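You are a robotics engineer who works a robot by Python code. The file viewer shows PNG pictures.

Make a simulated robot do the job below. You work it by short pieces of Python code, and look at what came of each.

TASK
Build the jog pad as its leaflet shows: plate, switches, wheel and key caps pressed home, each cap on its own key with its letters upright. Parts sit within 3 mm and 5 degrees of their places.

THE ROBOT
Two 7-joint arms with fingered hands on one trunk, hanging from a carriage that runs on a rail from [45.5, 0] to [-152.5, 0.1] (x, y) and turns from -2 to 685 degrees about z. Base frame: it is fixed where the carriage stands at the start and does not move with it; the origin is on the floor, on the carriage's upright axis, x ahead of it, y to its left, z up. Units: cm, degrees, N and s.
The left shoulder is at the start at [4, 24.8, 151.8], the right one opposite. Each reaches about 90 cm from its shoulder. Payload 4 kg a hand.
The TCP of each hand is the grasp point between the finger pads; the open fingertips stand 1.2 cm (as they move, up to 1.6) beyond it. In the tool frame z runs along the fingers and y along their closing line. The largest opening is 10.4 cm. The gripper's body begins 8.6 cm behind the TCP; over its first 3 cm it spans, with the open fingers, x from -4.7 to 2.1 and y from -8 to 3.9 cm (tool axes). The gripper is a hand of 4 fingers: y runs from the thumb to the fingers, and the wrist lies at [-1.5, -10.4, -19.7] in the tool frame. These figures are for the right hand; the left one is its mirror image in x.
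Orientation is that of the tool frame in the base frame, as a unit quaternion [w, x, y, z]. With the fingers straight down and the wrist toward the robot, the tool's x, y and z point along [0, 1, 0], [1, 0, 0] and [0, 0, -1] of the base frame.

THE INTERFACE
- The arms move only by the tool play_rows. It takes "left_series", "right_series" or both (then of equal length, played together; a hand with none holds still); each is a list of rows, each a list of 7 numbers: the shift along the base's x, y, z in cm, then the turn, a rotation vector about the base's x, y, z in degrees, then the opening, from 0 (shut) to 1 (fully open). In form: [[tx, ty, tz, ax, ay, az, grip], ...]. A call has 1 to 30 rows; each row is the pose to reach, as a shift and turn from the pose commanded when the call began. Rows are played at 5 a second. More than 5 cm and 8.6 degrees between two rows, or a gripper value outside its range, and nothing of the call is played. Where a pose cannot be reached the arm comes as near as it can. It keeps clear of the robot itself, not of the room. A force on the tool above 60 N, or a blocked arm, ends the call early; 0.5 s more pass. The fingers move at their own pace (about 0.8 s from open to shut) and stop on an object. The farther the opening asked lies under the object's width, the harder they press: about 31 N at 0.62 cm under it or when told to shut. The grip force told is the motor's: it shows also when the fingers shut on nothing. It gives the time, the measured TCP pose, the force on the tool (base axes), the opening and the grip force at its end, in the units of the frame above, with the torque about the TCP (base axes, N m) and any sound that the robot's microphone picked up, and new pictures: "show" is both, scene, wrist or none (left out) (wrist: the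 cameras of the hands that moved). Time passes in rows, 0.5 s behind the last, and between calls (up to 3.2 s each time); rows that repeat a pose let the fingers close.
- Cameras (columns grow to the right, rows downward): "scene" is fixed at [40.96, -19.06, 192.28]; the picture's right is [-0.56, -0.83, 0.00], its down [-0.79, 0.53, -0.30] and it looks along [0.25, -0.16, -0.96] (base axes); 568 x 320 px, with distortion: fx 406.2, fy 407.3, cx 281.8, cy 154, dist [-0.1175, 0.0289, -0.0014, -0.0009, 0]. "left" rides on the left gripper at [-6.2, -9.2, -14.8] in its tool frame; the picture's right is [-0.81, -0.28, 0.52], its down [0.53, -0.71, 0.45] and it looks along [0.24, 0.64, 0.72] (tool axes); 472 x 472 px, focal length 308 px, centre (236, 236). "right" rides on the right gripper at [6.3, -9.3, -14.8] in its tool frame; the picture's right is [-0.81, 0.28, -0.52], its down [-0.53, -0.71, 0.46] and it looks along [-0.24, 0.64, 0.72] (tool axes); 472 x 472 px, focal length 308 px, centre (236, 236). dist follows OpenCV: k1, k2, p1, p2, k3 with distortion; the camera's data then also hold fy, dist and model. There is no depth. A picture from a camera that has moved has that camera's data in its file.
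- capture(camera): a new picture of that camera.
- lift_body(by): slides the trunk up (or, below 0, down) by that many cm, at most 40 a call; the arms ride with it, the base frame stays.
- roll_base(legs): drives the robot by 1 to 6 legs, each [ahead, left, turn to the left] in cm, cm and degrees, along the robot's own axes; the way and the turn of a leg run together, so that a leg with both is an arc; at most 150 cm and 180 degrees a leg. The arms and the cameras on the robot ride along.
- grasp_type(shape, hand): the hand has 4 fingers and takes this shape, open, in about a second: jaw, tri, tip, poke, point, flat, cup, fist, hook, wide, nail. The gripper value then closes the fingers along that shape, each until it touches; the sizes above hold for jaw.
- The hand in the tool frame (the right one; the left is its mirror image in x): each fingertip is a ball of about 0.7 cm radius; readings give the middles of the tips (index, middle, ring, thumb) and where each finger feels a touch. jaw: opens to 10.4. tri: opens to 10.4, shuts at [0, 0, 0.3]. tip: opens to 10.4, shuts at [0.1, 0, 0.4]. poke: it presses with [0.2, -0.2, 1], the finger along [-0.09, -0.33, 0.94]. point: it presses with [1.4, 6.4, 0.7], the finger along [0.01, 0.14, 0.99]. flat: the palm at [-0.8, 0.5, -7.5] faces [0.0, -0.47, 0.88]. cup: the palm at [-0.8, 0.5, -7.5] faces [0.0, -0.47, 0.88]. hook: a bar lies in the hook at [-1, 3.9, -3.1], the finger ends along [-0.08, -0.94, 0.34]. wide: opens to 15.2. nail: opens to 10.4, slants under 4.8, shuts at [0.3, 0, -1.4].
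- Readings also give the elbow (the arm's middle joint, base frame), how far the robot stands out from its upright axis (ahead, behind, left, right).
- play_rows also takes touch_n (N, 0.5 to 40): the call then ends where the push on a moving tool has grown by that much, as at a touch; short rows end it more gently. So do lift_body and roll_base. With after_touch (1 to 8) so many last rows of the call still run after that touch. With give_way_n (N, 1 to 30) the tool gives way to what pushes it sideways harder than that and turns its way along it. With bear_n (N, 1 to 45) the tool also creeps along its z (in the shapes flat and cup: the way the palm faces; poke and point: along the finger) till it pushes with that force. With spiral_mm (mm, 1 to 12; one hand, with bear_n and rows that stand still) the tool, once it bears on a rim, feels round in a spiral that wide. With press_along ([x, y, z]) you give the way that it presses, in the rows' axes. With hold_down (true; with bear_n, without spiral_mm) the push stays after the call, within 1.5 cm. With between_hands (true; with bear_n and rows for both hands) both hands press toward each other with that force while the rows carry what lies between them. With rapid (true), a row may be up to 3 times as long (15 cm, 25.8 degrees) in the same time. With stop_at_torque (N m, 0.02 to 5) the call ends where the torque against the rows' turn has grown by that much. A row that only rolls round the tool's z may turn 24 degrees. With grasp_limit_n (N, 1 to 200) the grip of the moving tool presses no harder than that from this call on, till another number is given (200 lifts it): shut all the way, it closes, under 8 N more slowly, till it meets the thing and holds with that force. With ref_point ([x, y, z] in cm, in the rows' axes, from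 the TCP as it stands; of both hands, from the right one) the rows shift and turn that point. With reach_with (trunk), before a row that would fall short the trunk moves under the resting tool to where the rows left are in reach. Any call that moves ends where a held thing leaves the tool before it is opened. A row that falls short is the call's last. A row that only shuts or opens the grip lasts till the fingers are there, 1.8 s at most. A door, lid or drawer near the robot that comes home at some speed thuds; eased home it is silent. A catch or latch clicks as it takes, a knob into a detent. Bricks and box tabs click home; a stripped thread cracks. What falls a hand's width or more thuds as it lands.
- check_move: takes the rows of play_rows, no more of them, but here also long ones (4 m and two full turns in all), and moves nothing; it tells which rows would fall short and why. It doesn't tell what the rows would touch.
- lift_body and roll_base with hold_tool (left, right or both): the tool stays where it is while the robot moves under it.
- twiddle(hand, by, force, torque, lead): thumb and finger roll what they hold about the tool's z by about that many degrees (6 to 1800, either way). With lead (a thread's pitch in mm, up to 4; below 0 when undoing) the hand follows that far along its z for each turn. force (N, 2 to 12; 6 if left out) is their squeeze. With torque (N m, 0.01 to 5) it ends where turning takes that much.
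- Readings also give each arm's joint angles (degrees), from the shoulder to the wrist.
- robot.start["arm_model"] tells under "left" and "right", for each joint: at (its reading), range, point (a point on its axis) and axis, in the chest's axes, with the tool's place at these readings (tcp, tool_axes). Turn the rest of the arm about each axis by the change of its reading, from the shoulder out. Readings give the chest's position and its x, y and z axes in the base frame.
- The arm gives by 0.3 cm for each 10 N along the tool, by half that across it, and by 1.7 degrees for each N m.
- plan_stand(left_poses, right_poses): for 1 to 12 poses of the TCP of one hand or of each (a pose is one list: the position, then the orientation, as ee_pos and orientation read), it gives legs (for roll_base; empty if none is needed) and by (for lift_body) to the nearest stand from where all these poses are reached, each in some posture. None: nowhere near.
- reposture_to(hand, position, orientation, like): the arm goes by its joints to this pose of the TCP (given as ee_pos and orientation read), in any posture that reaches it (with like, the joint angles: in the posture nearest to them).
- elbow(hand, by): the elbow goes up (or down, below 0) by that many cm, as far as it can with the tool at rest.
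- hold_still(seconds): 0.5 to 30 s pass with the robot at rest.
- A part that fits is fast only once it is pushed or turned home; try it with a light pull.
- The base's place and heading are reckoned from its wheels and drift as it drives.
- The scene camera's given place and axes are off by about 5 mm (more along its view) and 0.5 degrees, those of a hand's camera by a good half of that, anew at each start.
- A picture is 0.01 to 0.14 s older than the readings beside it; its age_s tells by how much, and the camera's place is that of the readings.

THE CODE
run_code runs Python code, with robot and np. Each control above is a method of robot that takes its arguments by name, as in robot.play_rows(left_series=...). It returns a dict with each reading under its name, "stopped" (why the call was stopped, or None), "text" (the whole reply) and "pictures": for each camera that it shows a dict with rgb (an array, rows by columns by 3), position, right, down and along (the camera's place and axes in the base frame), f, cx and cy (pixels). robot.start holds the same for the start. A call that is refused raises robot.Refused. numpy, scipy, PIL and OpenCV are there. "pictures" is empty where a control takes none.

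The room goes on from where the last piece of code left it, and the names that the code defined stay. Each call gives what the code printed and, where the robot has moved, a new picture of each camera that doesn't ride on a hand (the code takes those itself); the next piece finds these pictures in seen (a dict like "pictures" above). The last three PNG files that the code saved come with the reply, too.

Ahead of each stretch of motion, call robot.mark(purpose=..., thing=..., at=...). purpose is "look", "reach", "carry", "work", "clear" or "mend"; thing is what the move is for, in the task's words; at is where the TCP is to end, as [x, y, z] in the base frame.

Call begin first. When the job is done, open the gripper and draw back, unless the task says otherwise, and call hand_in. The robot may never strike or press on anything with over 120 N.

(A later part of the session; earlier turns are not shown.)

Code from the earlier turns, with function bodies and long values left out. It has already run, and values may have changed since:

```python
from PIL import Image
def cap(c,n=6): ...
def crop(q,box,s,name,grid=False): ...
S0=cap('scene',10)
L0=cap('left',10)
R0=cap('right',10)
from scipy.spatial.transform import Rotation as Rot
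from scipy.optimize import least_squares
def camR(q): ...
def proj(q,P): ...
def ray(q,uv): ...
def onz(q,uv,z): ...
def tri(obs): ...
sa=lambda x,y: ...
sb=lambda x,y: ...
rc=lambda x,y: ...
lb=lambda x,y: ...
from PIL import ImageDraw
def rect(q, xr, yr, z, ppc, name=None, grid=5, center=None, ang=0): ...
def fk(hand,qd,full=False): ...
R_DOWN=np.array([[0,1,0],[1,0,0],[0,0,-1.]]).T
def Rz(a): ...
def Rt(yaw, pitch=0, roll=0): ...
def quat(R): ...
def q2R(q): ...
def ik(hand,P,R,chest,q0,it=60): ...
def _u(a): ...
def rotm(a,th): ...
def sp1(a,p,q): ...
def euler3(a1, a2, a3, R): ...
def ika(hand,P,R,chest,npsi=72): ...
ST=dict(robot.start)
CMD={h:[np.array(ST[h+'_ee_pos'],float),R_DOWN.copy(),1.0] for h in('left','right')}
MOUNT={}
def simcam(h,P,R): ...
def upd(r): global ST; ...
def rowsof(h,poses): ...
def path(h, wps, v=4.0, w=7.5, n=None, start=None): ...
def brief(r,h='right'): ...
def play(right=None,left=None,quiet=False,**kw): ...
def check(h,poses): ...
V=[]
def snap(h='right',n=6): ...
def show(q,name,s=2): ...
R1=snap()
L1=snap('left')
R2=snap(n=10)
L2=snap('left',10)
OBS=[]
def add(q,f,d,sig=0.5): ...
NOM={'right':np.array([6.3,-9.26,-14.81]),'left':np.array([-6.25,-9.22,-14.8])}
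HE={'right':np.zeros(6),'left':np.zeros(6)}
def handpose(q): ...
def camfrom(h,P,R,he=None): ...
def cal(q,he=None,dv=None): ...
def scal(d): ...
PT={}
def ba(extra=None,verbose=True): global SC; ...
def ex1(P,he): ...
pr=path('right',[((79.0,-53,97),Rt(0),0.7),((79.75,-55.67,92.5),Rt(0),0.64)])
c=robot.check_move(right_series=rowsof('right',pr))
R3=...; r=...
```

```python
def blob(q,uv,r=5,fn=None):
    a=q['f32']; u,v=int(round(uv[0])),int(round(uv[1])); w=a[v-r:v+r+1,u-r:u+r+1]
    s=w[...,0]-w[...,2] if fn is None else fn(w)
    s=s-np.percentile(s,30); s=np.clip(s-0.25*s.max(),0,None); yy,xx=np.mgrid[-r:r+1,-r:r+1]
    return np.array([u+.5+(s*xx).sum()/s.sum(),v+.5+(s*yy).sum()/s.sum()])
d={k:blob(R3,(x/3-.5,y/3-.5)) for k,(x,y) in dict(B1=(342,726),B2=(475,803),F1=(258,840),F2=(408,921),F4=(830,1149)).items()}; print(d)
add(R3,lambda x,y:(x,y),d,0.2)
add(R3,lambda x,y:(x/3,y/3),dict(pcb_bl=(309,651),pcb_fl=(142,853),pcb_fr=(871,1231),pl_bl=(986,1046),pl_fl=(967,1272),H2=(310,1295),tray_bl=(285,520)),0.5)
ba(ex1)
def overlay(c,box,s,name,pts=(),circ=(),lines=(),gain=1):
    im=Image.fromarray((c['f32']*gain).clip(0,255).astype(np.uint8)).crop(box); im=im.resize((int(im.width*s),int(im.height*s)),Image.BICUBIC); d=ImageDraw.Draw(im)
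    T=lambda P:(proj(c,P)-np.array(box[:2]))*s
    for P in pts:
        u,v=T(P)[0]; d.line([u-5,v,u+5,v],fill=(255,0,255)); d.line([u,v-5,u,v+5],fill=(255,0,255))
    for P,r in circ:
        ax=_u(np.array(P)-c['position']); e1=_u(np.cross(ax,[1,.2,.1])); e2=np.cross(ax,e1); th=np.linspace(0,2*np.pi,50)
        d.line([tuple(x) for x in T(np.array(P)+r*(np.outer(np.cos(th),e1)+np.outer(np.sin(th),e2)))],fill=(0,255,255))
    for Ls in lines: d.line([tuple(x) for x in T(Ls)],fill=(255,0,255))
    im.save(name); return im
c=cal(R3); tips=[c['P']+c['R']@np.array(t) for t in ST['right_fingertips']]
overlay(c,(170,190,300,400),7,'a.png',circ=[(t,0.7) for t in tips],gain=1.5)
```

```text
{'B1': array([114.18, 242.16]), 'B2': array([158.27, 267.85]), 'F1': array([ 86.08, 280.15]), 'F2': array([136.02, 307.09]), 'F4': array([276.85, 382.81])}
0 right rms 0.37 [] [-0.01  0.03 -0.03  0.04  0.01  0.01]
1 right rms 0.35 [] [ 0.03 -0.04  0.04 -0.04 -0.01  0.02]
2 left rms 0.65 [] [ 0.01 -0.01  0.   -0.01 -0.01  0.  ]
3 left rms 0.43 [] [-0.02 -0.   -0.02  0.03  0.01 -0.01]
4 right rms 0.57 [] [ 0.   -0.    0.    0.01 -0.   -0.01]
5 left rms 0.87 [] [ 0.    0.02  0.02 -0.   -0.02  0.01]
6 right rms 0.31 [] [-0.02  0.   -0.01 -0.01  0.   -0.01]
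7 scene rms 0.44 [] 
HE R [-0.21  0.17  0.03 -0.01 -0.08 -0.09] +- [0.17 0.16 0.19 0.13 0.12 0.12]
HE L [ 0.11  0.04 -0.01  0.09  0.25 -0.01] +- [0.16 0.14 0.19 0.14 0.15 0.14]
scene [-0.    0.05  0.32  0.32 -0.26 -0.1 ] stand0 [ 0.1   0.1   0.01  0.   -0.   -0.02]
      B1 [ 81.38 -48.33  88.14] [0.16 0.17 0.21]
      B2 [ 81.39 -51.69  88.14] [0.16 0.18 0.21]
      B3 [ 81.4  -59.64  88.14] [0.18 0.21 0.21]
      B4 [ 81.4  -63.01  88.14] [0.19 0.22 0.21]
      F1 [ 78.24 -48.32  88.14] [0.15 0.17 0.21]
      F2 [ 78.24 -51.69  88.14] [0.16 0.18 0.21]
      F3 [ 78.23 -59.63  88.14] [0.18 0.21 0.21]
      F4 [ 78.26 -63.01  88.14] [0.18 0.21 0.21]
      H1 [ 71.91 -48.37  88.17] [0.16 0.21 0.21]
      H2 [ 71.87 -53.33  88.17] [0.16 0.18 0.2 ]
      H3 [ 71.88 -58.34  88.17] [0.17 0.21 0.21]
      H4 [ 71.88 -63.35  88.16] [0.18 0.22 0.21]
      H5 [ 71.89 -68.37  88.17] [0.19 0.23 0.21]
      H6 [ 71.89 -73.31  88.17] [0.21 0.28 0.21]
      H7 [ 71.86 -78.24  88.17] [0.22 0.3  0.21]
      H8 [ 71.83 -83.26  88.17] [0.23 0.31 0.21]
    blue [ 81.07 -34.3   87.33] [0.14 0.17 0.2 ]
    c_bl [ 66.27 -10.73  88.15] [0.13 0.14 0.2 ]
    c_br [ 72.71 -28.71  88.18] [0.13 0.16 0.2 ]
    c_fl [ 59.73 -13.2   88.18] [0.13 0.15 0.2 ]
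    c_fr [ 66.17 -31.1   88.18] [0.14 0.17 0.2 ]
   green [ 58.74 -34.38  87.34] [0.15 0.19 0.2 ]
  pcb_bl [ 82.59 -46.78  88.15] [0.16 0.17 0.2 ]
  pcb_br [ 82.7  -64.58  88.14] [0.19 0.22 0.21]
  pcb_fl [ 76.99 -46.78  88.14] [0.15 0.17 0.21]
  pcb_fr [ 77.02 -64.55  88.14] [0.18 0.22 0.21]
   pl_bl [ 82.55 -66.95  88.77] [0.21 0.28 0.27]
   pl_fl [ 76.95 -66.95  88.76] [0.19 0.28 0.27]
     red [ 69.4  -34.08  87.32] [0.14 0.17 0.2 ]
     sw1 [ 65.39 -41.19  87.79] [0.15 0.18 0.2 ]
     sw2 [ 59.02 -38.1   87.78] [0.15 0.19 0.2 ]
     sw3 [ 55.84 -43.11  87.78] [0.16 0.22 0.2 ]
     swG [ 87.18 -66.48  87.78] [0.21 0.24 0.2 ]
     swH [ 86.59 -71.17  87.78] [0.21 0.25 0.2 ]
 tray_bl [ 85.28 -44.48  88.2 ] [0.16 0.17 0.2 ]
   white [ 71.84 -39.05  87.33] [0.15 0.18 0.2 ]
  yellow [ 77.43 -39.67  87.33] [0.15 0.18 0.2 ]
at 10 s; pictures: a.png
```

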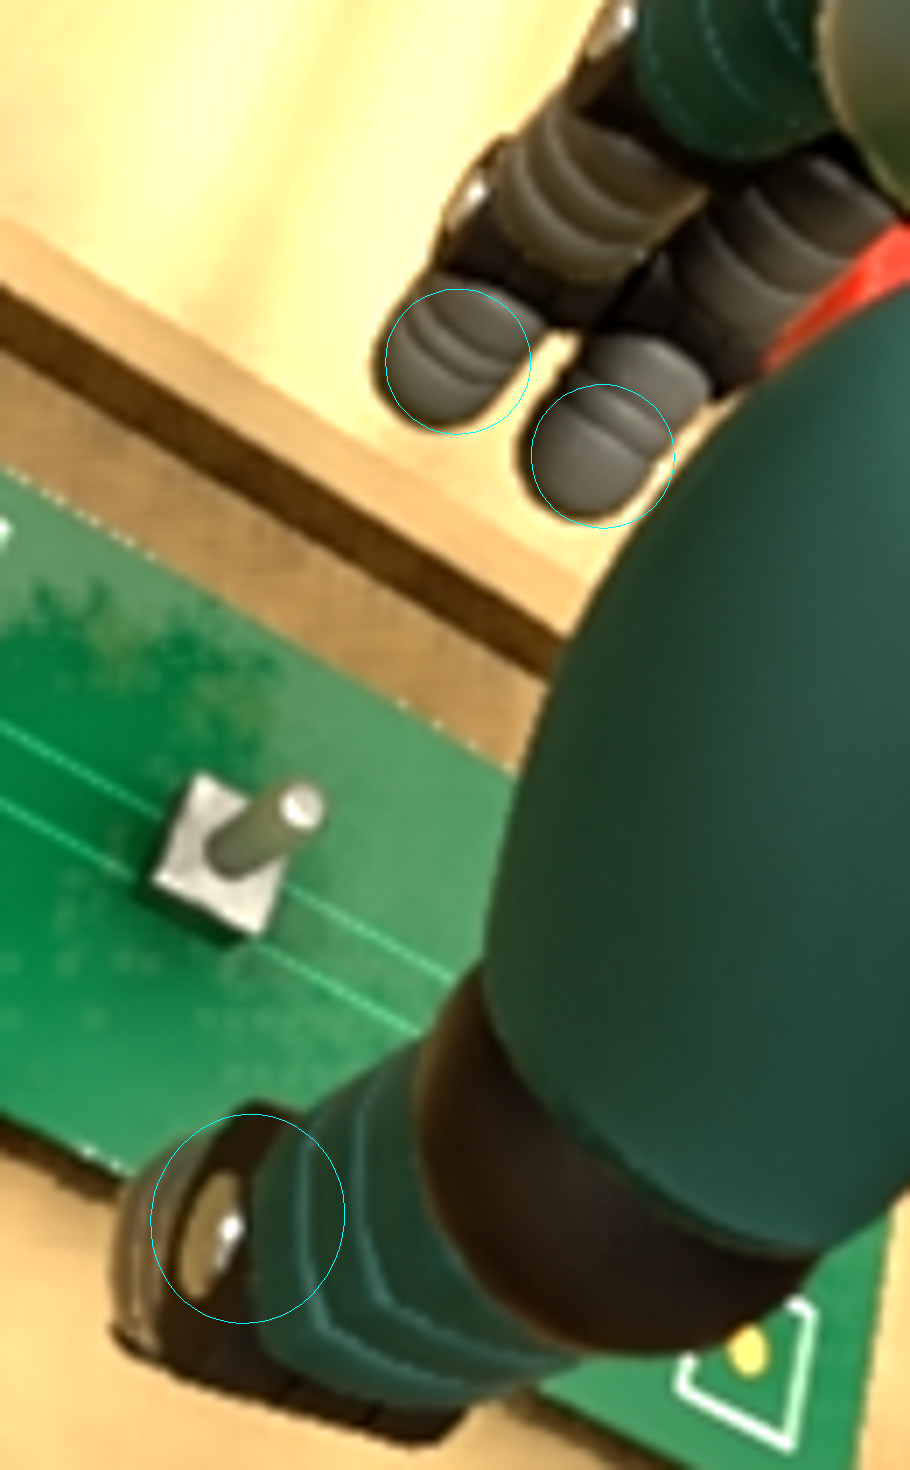

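```python
TIPOBS=[(np.array([0.84,4.01,0.43]),np.array([170+446/7,190+360/7])),(np.array([-0.88,3.94,0.35]),np.array([170+590/7,190+450/7]))]
def ex2(P,he):
    r=ex1(P,he); c=camfrom('right',np.zeros(3),np.eye(3),he['right'])
    for t,uv in TIPOBS: r+=list((proj(c,t)[0]-uv)/1.0)
    return r
ba(ex2,verbose=False)
print({k:PT[k].round(2).tolist() for k in ['pcb_bl','pcb_br','pcb_fl','pcb_fr','B1','F1','B4','F4','c_bl','c_br','c_fl','c_fr','pl_bl','pl_fl']})
def vert(c,uv,xy):
    o,d=ray(c,uv); t=(np.array(xy[:2])-o[:2])@d[:2]/(d[:2]@d[:2]); p=o+t*d; return round(p[2],2),round(np.linalg.norm(p[:2]-xy[:2]),2)
c=cal(R3)
ctr=np.mean([PT[k] for k in['B1','B2','B3','B4','F1','F2','F3','F4']],0); print('ctr',ctr)
print('shaft top',vert(c,(170+302/7,190+806/7),ctr),'enc top',vert(c,(170+231/7,190+853/7),ctr))
crop(R3,(30,160,150,310),10,'a.png'); crop(R3,(270,310,400,450),10,'b.png')
```

```text
HE R [-0.31  0.15 -0.04 -0.01 -0.07 -0.09] +- [0.08 0.11 0.12 0.12 0.12 0.11]
HE L [ 0.07  0.07 -0.05  0.07  0.24 -0.01] +- [0.13 0.13 0.17 0.13 0.15 0.13]
scene [-0.02  0.03  0.43  0.29 -0.25 -0.11] stand0 [ 0.04  0.09  0.01  0.   -0.   -0.02]
{'pcb_bl': [82.59, -46.88, 88.19], 'pcb_br': [82.7, -64.69, 88.18], 'pcb_fl': [76.98, -46.88, 88.18], 'pcb_fr': [77.01, -64.66, 88.18], 'B1': [81.38, -48.43, 88.18], 'F1': [78.23, -48.42, 88.18], 'B4': [81.4, -63.12, 88.18], 'F4': [78.26, -63.13, 88.18], 'c_bl': [66.25, -10.79, 88.18], 'c_br': [72.71, -28.8, 88.21], 'c_fl': [59.71, -13.27, 88.2], 'c_fr': [66.16, -31.19, 88.21], 'pl_bl': [82.55, -67.07, 88.8], 'pl_fl': [76.94, -67.08, 88.8]}
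ctr [ 79.81 -55.77  88.18]
shaft top (np.float64(90.42), np.float64(0.03)) enc top (np.float64(88.93), np.float64(0.02))
at 10 s; pictures: a.png, b.png
```

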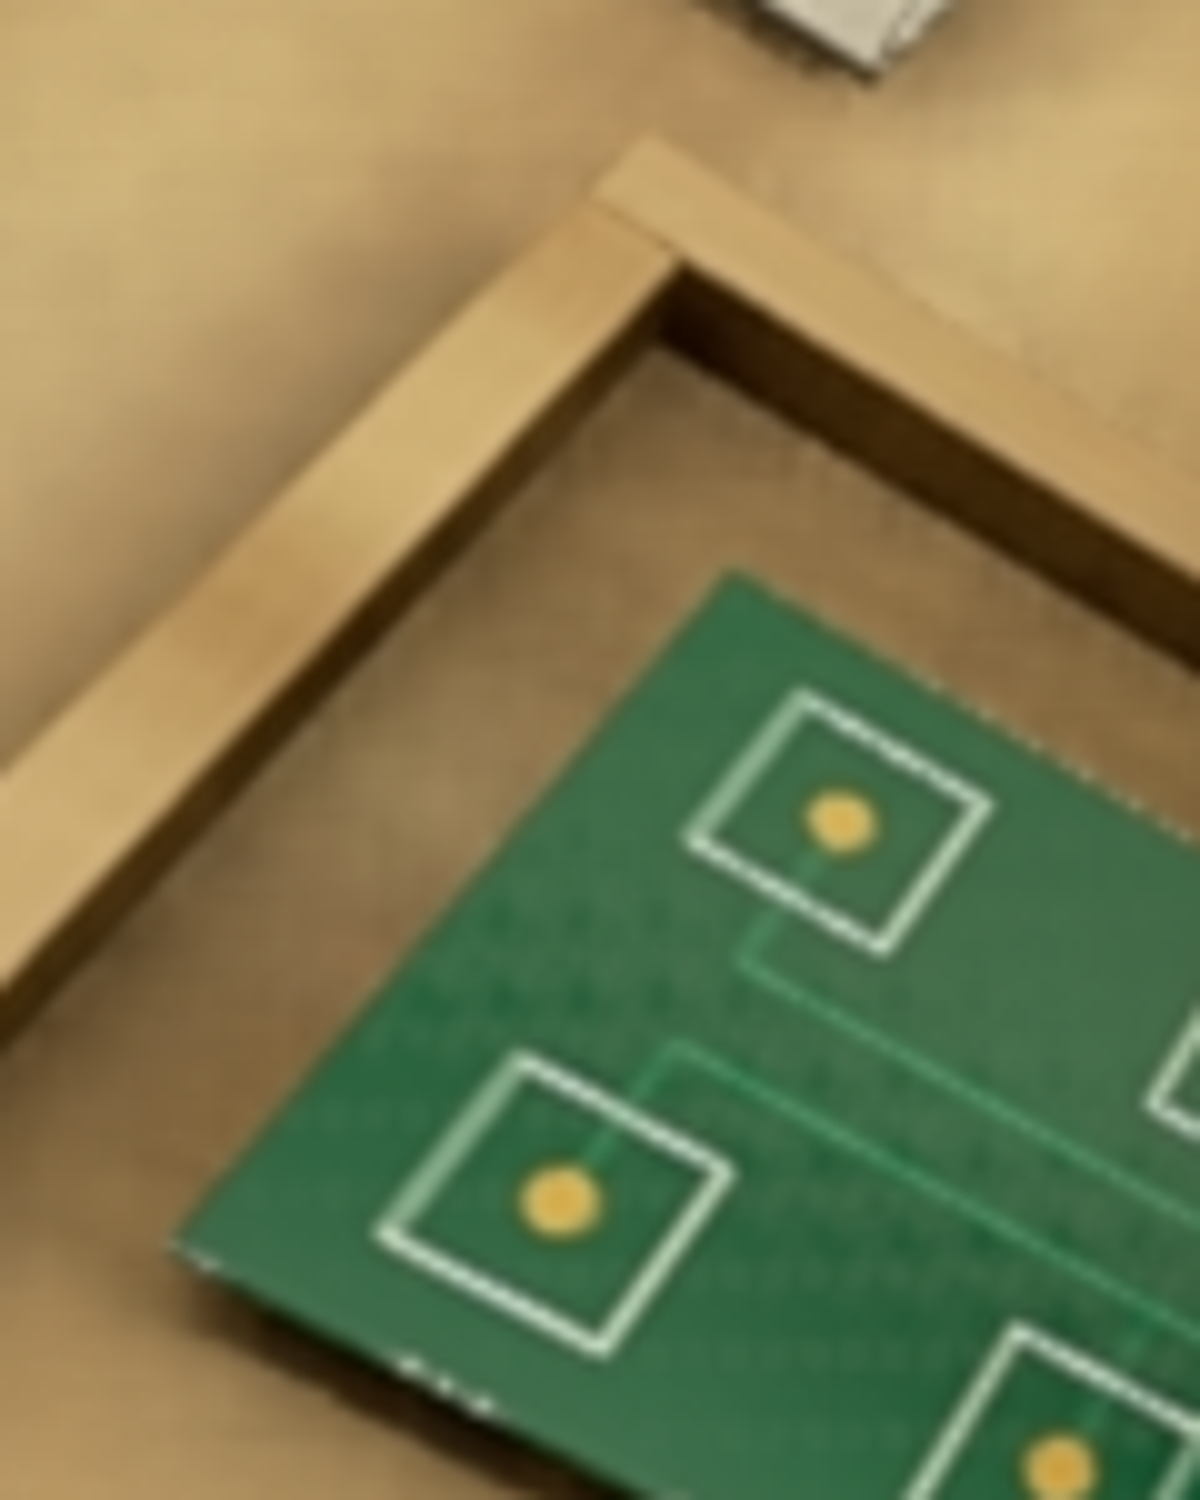

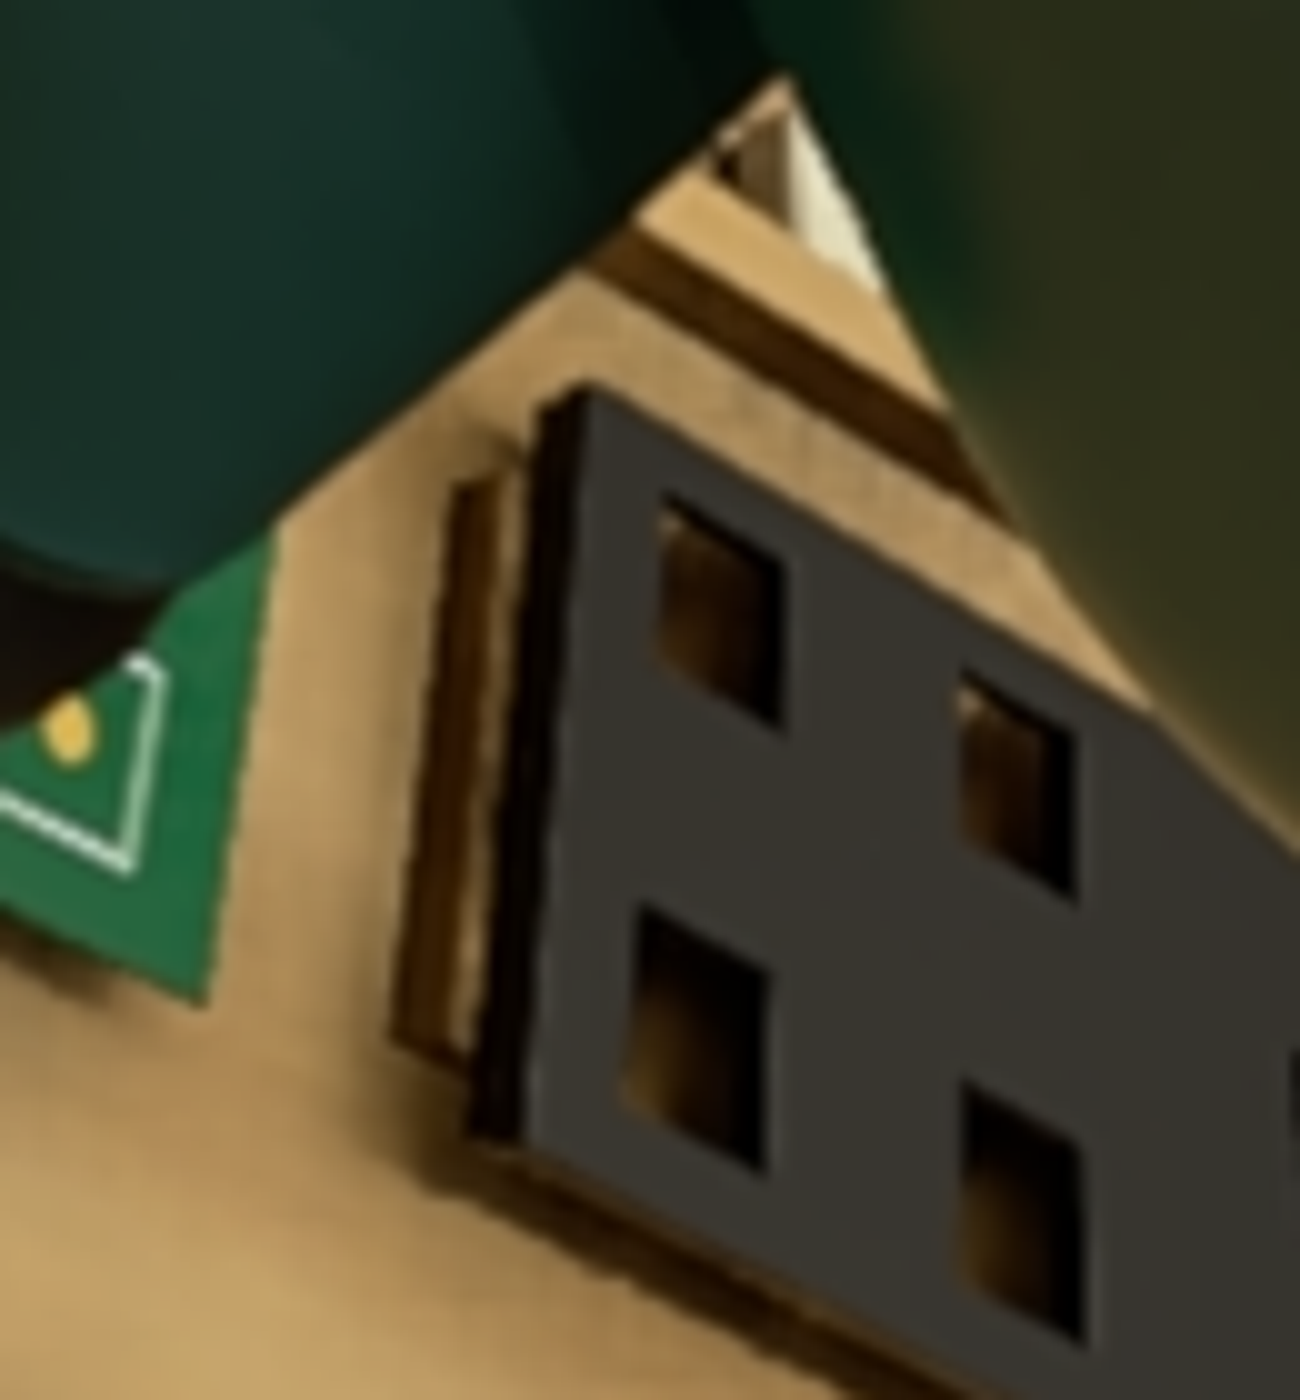

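```python
c=cal(R3); a=lambda x,y:(30+x/10,160+y/10); b=lambda x,y:(270+x/10,310+y/10)
p=onz(c,a(685,260),88.22); print('tray inner corner',p,vert(c,a(657,343),p))
print('leaflet foot',tri([(c,a(874,78)),(cal(R2),(750/3,803/3)),(cal(R1),(664/3,863/3)),(cal(L2),(786/3,332/3))]))
p=onz(c,b(590,383),88.8); print('plate bl',p,vert(c,b(540,410),p))
p=onz(c,b(522,1148),88.8); print('plate fl',p,vert(c,b(467,1140),p))
c2=cal(L2); g=lambda x,y:(310+x/9,85+y/9)
print('case bottom',vert(c2,g(483,1308),PT['c_bl']),vert(c2,g(1192,1003),PT['c_fl']), 'seam',vert(c2,g(470,1285),PT['c_bl']))
p=onz(c2,g(728,352),88.2); print('gap end',p,vert(c2,g(752,408),p))
p=onz(c2,g(200,642),88.2); print('gap end b',p,vert(c2,g(222,690),p))
cctr=np.mean([PT[k] for k in['c_bl','c_br','c_fl','c_fr']],0); dv=PT['c_bl']+PT['c_fl']-PT['c_br']-PT['c_fr']; cyaw=np.degrees(np.arctan2(-dv[0],dv[1])); print(cctr,cyaw,np.linalg.norm(dv)/2)
rect(c2,(-5,5),(-11,11),88.2,60,'a.png',1,cctr,cyaw); rect(cal(R2),(-5,5),(-11,0),88.2,100,'b.png',1,cctr,cyaw)
pp=path('right',[((79.8,-55.8,88.7),Rt(0),.6),((79,-54,93),Rt(0),.6),((72,-36,93.5),Rt(12),.6),((66.2,-21,92),Rt(19.8),.6),((66.2,-21,88.4),Rt(19.8),.6)])
check('right',pp);
```

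```text
tray inner corner [ 84.56 -45.32  88.22] (np.float64(87.16), np.float64(0.0))
leaflet foot (array([ 88.31, -44.99,  86.69]), [0.1, 0.1, 0.05, 0.07])
plate bl [ 82.61 -67.09  88.8 ] (np.float64(88.18), np.float64(0.1))
plate fl [ 76.92 -67.08  88.8 ] (np.float64(88.26), np.float64(0.05))
case bottom (np.float64(86.47), np.float64(0.06)) (np.float64(86.61), np.float64(0.09)) seam (np.float64(86.89), np.float64(0.06))
gap end [ 63.63 -24.02  88.2 ] (np.float64(87.29), np.float64(0.04))
gap end b [ 70.05 -21.47  88.2 ] (np.float64(87.35), np.float64(0.04))
[ 66.21 -21.01  88.2 ] 19.750073109241647 19.086292991304777
every row is in reach
right fingertips at the last pose, as now bent (base frame): [[69.6, -18.9, 88.0], [70.2, -20.5, 88.0], [66.3, -23.6, 94.0], [62.3, -22.4, 88.1]]
at 10 s; pictures: scene, a.png, b.png
```

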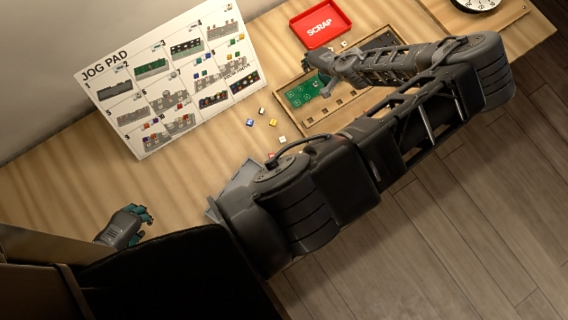

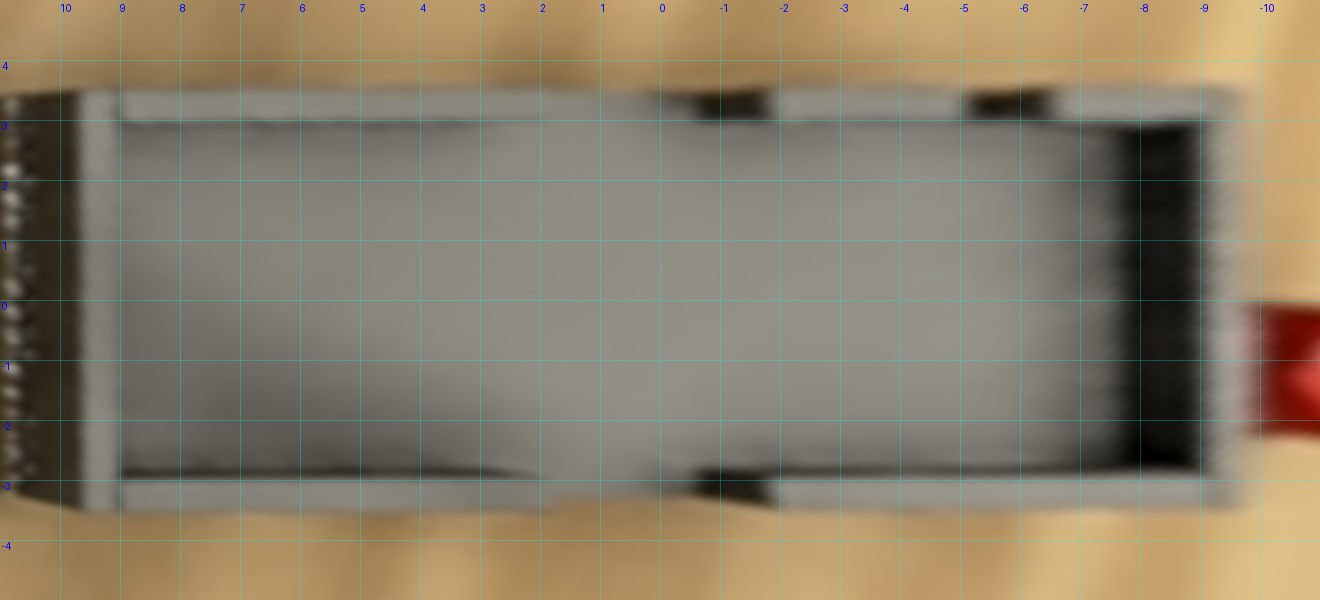

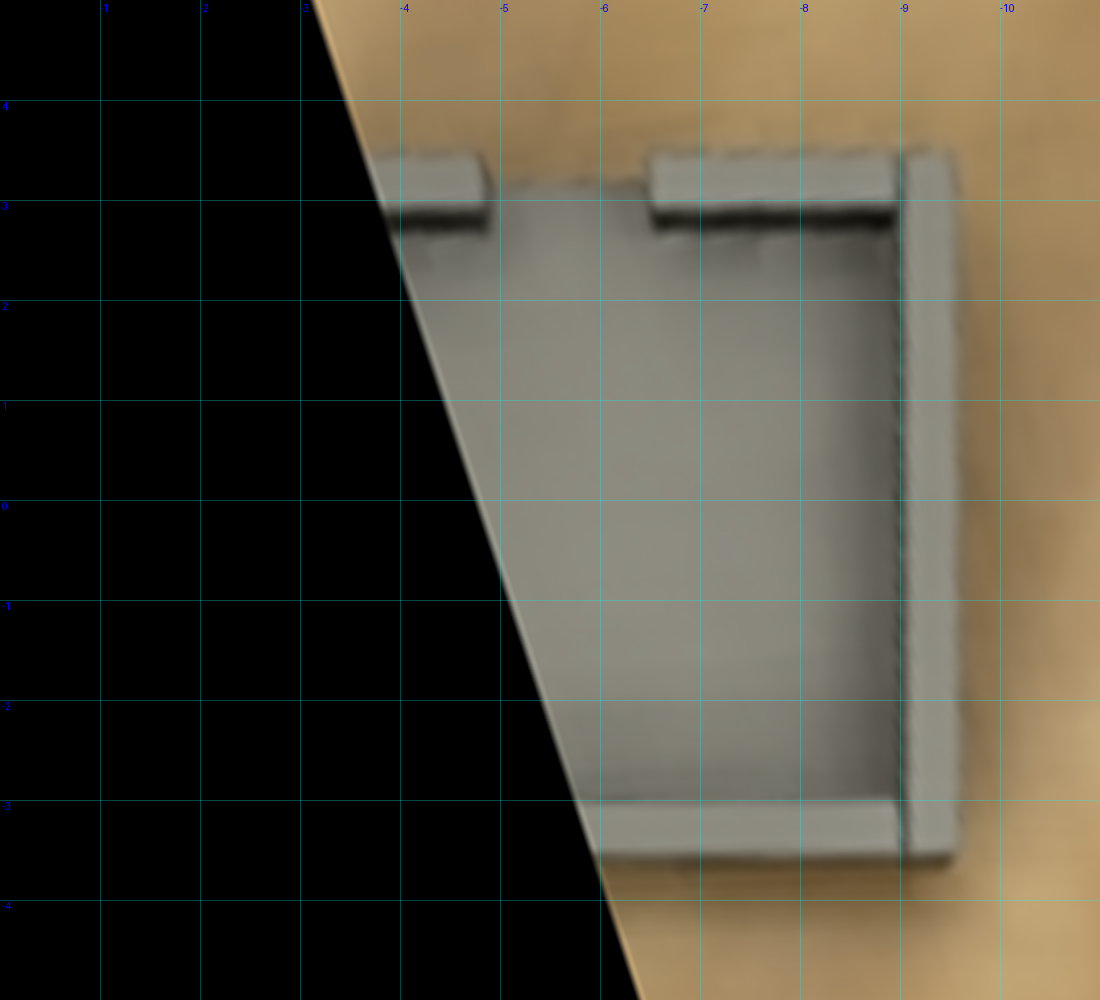

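```python
c=cal(R3); print(c['P'],CMD['right'][0],Rot.from_matrix(c['R']@CMD['right'][1].T).as_rotvec(degrees=True))
CMD['right'][0]=(CMD['right'][0]+2*c['P'])/3
P=np.array([79.81,-55.77,88.65])
r=play(path('right',[(P+[0,0,1.6],Rt(0),0.6),(P,Rt(0),0.6)],v=1.0),touch_n=4)
if not r['stopped']:
    robot.mark(purpose='reach',thing='circuit board',at=P.tolist())
    r=play([[P,Rt(0),0.0]]*2,grasp_limit_n=10); print(r['right_fingertips']); print(r['text'][-600:])
R4=snap(); show(R4,'a.png',3)
```

```text
[ 79.84 -55.77  92.52] [ 79.75 -55.67  92.5 ] [0.09 0.02 0.17]
t=12.0 stop=None pos=[79.72, -55.84, 88.66] dP=[-0.09 -0.07  0.01] dR=[0.16 0.   0.16] F=[0.9, 0.3, -1.0] M=[0.03, -0.01, -0.01] w=6.27 gf=0.0 chest=[43.77, -0.22, 143.14]
  extra {"right joints allow a turn about the tool's z of": [0.0, 0.0]}
t=13.3 stop=None pos=[79.71, -55.88, 88.83] dP=[-0.1  -0.11  0.18] dR=[0.16 0.   0.16] F=[-0.2, 0.2, 4.7] M=[-0.02, 0.06, 0.01] w=4.43 gf=6.1 chest=[43.78, -0.23, 143.15]
  extra {'left_mean force': [0.1, -0.03, -0.05], 'right_mean force': [-0.29, 0.38, 1.25], 'right_touch': [[0.96, 2.61, 1.02], [-0.95, 2.6, 0.89], None, [-0.11, -2.97, 0.97]], "right joints allow a turn about the tool's z of": [0.0, 0.0]}
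[[0.92, 2.76, 0.44], [-0.9, 2.92, 0.35], [-2.57, -0.73, -5.88], [0.04, -2.85, 0.27]]
hape: tri
right_fingertips: [[0.92, 2.76, 0.44], [-0.9, 2.92, 0.35], [-2.57, -0.73, -5.88], [0.04, -2.85, 0.27]]
right_touch: [[0.96, 2.61, 1.02], [-0.95, 2.6, 0.89], -, [-0.11, -2.97, 0.97]]
right_joint angles: [24.5, 85.9, -82.2, 90.4, -47.7, -6.4, 137.1]
right_elbow: [50.56, -57.17, 138.57]
right joints allow a turn about the tool's z of: [0.0, 0.0]
trunk travel left (down, up): [-55.3, 21.0]
robot x, y, heading: [43.74, -0.03, -0.1]
stands out: [42.3, 9.4, 55.6, 64.7]
chest position: [43.78, -0.23, 143.15]
chest axes: [[1.0, 0.0016, 0.0002], [-0.0016, 1.0, -0.0003], [-0.0002, 0.0003, 1.0]]
at 13 s; pictures: scene, a.png
```

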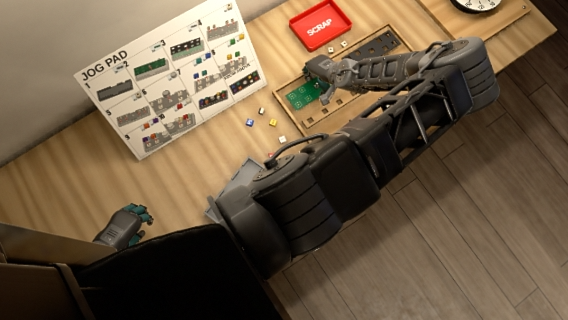

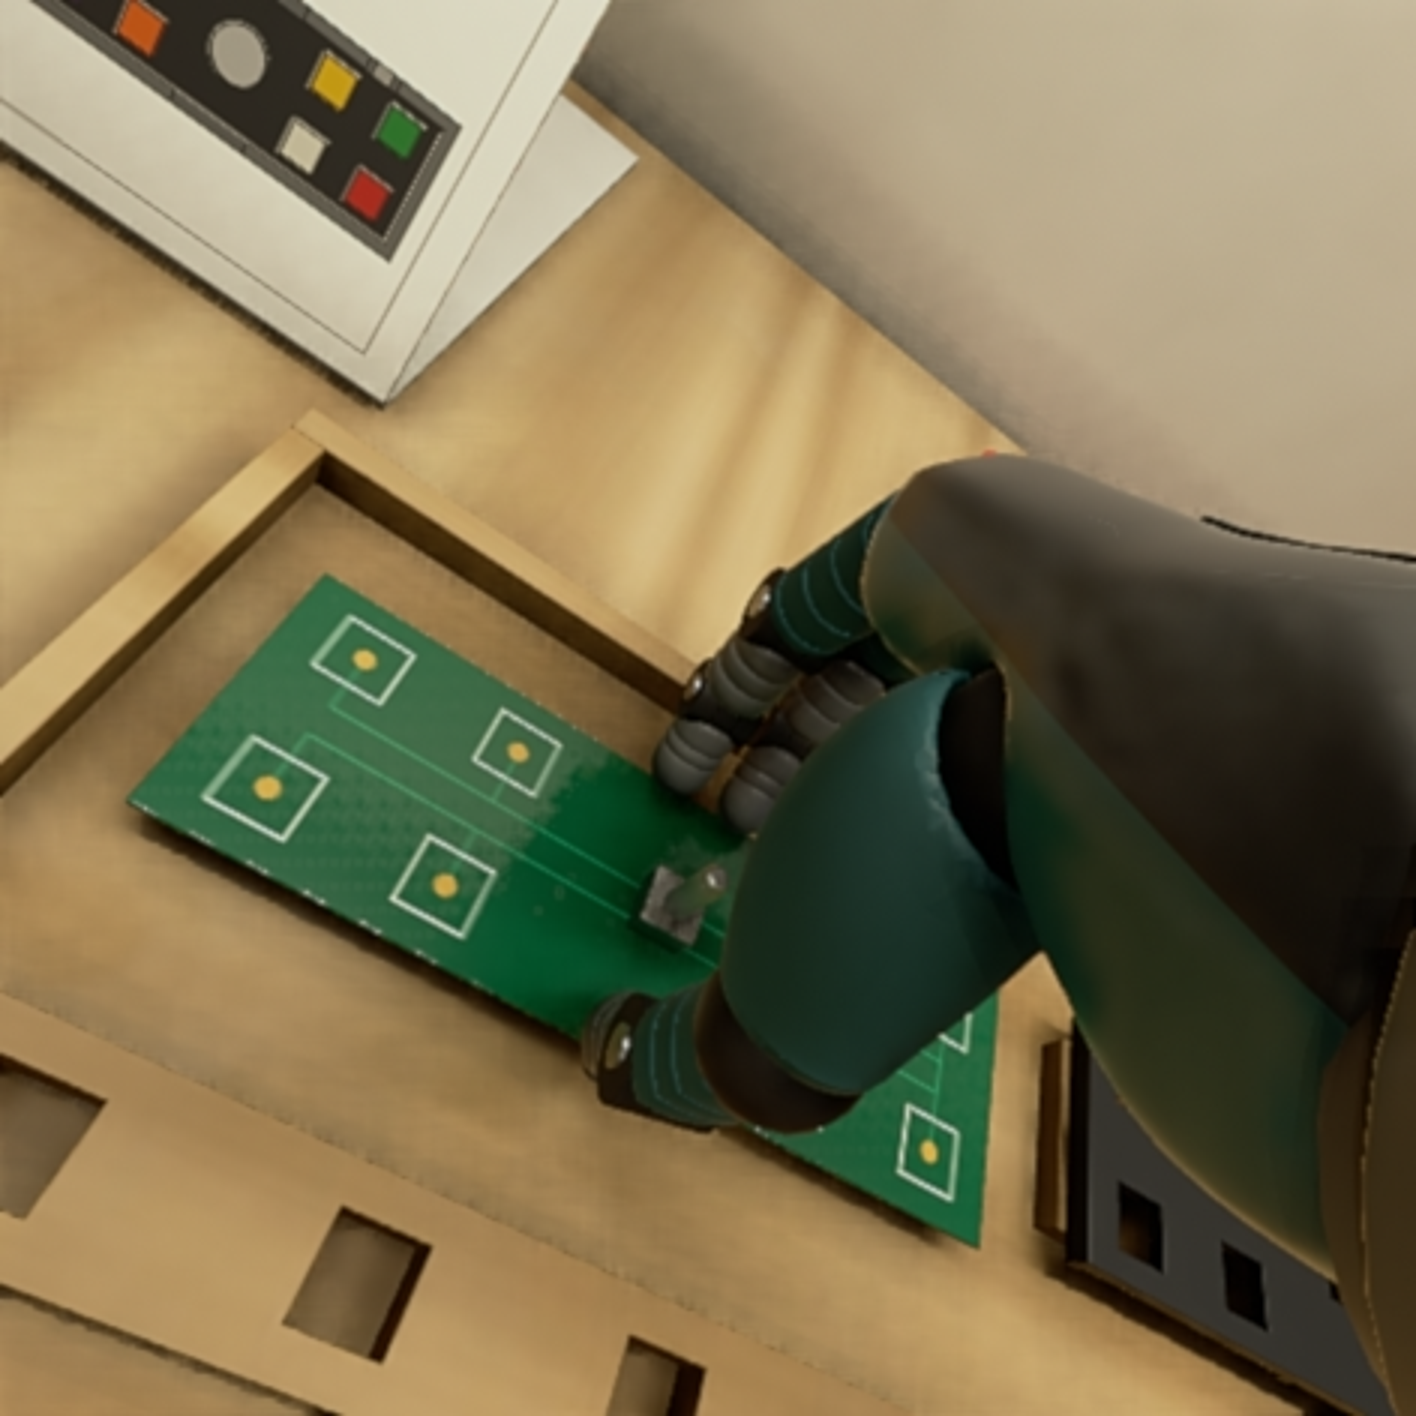

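```python
KEY={'B1':(1.575,7.35),'B2':(1.575,3.98),'B3':(1.575,-3.98),'B4':(1.575,-7.35),'F1':(-1.575,7.35),'F2':(-1.575,3.98),'F3':(-1.575,-3.98),'F4':(-1.575,-7.35)}
def pnp(c,X,uv,P0,R0=np.eye(3),flat=False,z=None):
    X=np.array(X,float);uv=np.array(uv,float)
    def un(x):
        rv=np.array(x[3:6]); P=np.array(P0)+x[:3]
        if flat: rv[:2]=0
        if z is not None: P[2]=z
        return P,Rot.from_rotvec(rv,degrees=True).as_matrix()@R0
    def f(x):
        P,R=un(x); return np.r_[(proj(c,P+X@R.T)-uv).ravel(),x*1e-3]
    s=least_squares(f,np.zeros(6)); P,R=un(s.x); return P,R,np.sqrt(np.mean(s.fun[:-6]**2))
d4={k:blob(R4,(x/3-.5,y/3-.5),6) for k,(x,y) in dict(B1=(365,659),B2=(518,752),F1=(267,788),F2=(445,885),F4=(929,1152)).items()}
c=cal(R4); print(c['P'],R4['position'],R4['ee'])
P,R,e=pnp(c,[(*KEY[k],0) for k in d4],list(d4.values()),ctr); print(P,Rot.from_matrix(R).as_rotvec(degrees=True),e,'tool',c['R'].T@(P-c['P']))
print('tray corner',onz(c,(324/3,453/3),88.22),tri([(c,(324/3,453/3)),(cal(R3),(30+68.5,186))]))
tips=[c['P']+c['R']@np.array(t) for t in ST['right_fingertips']]; tc=[c['P']+c['R']@np.array(t) for t in ST['right_touch'] if t]
overlay(c,(170,190,300,400),7,'a.png',circ=[(t,0.7) for t in tips],pts=tc,gain=1.6)
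L3=snap('left'); crop(L3,(265,0,400,110),10,'b.png')
```

```text
[ 79.79 -55.89  88.81] [ 70.6  -49.65 103.62] [ 79.71 -55.88  88.83]
[ 79.25 -55.77  88.08] [-0.1  -0.24  0.2 ] 0.036208286948047806 tool [ 0.11 -0.54  0.73]
tray corner [ 84.47 -45.32  88.22] (array([ 84.87, -45.21,  87.78]), [0.01, 0.01])
at 13 s; pictures: a.png, b.png
```

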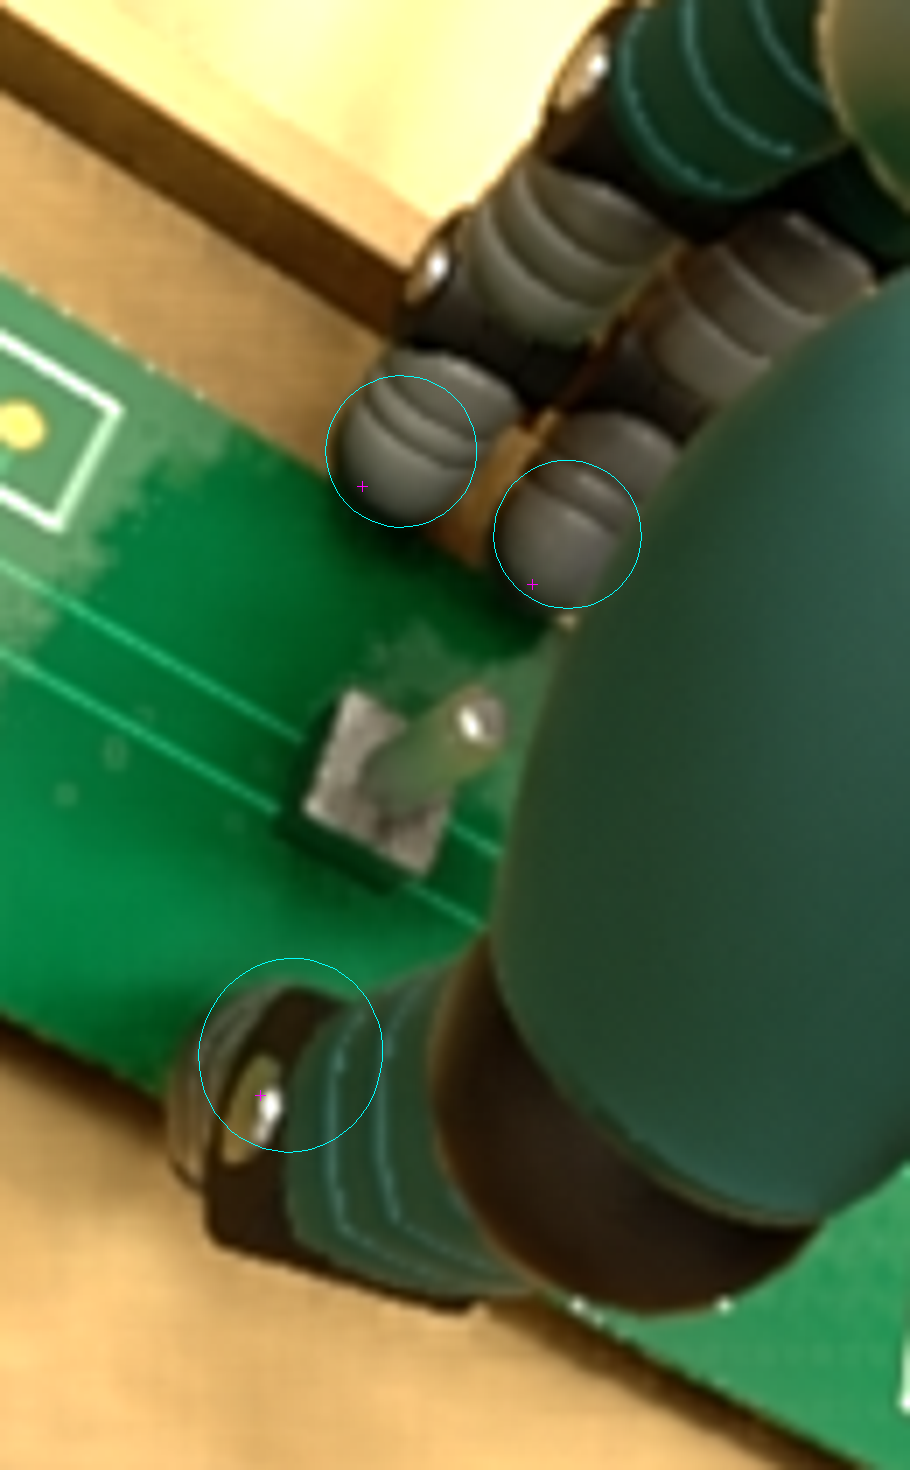

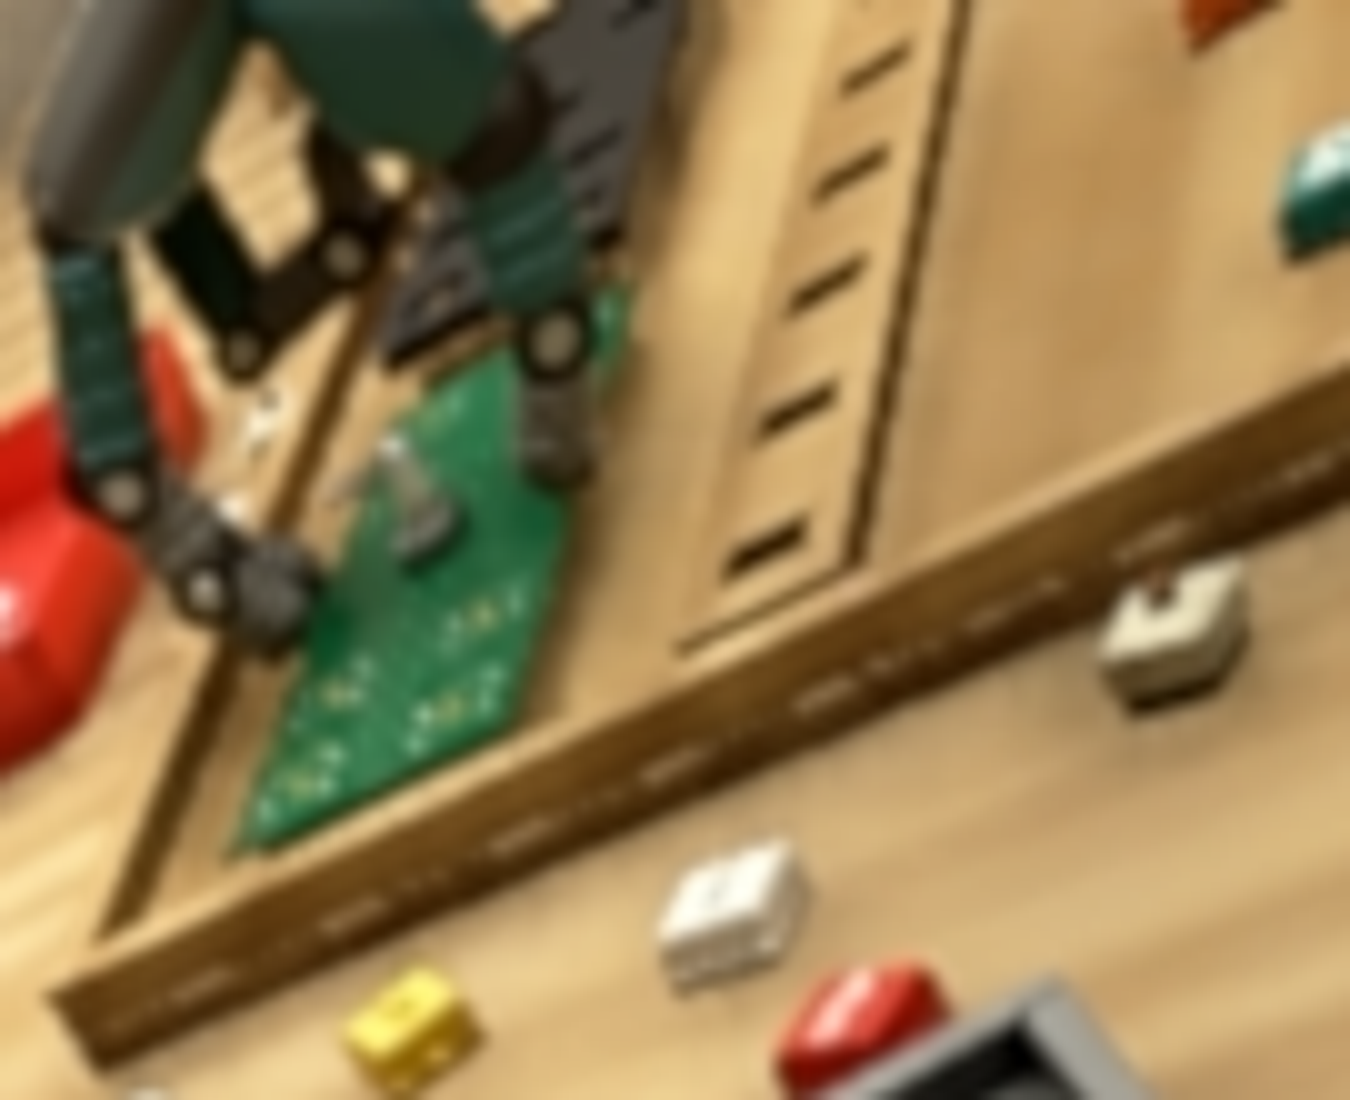

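```python
add(R4,lambda x,y:(x,y),{'m'+k:v for k,v in d4.items()},0.2)
add(R4,lambda x,y:(x/3,y/3),dict(tray_in=(324,453),leaf=(386,403),H2=(358,1284)),0.5)
add(R3,lambda x,y:(30+x/10,160+y/10),dict(tray_in=(685,260),leaf=(874,78)),0.4)
add(R2,lambda x,y:(x/3,y/3),dict(leaf=(750,803)),0.7); add(R1,lambda x,y:(x/3,y/3),dict(leaf=(664,863)),0.7)
def ex3(P,he):
    r=ex2(P,he); z=P['B1'][2]
    r+=[(P['m'+k][2]-z)/0.02 for k in d4]; r+=[(z-(cal(R4)['P'][2]-0.94))/0.04]
    r+=[(np.linalg.norm(P['mF1']-P['mF4'])-np.linalg.norm(P['F1']-P['F4']))/0.01,(np.linalg.norm(P['mF1']-P['mB1'])-np.linalg.norm(P['F1']-P['B1']))/0.01]
    return r
ba(ex3,verbose=False)
print({k:PT[k].round(2).tolist() for k in ['mB1','mF1','mF4','B1','F1','B4','F4','c_bl','c_br','c_fl','c_fr','pl_bl','pl_fl','leaf','sw1','red']})
c=cal(R4);P,R,e=pnp(c,[(*KEY[k],0) for k in d4],list(d4.values()),ctr); print(P,Rot.from_matrix(R).as_rotvec(degrees=True),e,'tool',c['R'].T@(P-c['P']),c['P'])
```

```text
HE R [-0.4   0.27  0.11  0.04 -0.04 -0.19] +- [0.06 0.08 0.08 0.11 0.11 0.1 ]
HE L [ 0.08  0.08  0.08  0.12  0.24 -0.11] +- [0.13 0.13 0.16 0.13 0.15 0.12]
scene [ 0.02 -0.02  0.33  0.27 -0.25 -0.02] stand0 [ 0.06  0.03  0.01 -0.   -0.   -0.01]
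{'mB1': [80.89, -48.5, 87.89], 'mF1': [77.73, -48.51, 87.89], 'mF4': [77.82, -63.26, 87.88], 'B1': [81.57, -48.47, 87.89], 'F1': [78.4, -48.48, 87.91], 'B4': [81.58, -63.22, 87.91], 'F4': [78.43, -63.23, 87.92], 'c_bl': [66.32, -10.82, 87.96], 'c_br': [72.81, -28.84, 88.0], 'c_fl': [59.77, -13.31, 87.99], 'c_fr': [66.26, -31.25, 88.0], 'pl_bl': [82.74, -67.17, 88.56], 'pl_fl': [77.11, -67.18, 88.55], 'leaf': [88.57, -45.05, 86.3], 'sw1': [65.49, -41.36, 87.61], 'red': [69.5, -34.23, 87.13]}
[ 79.34 -55.86  87.92] [-0.09 -0.17  0.3 ] 0.03620828694705796 tool [ 0.05 -0.43  0.89] [ 79.76 -55.91  88.82]
at 13 s; pictures: none, as the robot has not moved
```

```python
robot.mark(purpose='mend',thing='circuit board',at=[79.36,-55.86,88.3])
P=np.array([79.41,-55.76,88.31]); Rg=Rt(0,-1)
r=play([[CMD['right'][0]+[0,0,0.25],Rt(0),0.64],[[79.5,-55.76,88.9],Rg,0.64],[P+[0,0,0.25],Rg,0.64],[P,Rg,0.64]],touch_n=5); print(r['right_fingertips'],r.get('right_touch'))
R5=snap(); c=cal(R5)
d5={k:blob(R5,proj(c,np.array([79.34,-55.86,87.9])+[*KEY[k],0])[0]-.5,7) for k in d4}
Pb,Rb,e=pnp(c,[(*KEY[k],0) for k in d5],list(d5.values()),ctr); print(Pb,Rot.from_matrix(Rb).as_rotvec(degrees=True),e,'tool',c['R'].T@(Pb-c['P']),c['P'])
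show(R5,'a.png')
```

```text
t=14.5 stop=None pos=[79.29, -55.61, 88.35] dP=[-0.12  0.15  0.04] dR=[0.24 0.27 0.16] F=[0.0, 0.3, 0.1] M=[-0.01, 0.01, 0.02] w=6.65 gf=0.1 chest=[43.77, -0.21, 143.14]
  extra {"right joints allow a turn about the tool's z of": [0.0, 0.0]}
[[0.93, 4.0, 0.38], [-0.87, 4.0, 0.35], [-2.49, -0.64, -5.53], [0.06, -4.22, 0.3]] None
[ 79.32 -55.71  87.94] [-0.04 -0.15  0.39] 0.013087139831023576 tool [-0.09 -0.04  0.39] [ 79.36 -55.62  88.33]
at 15 s; pictures: scene, a.png
```

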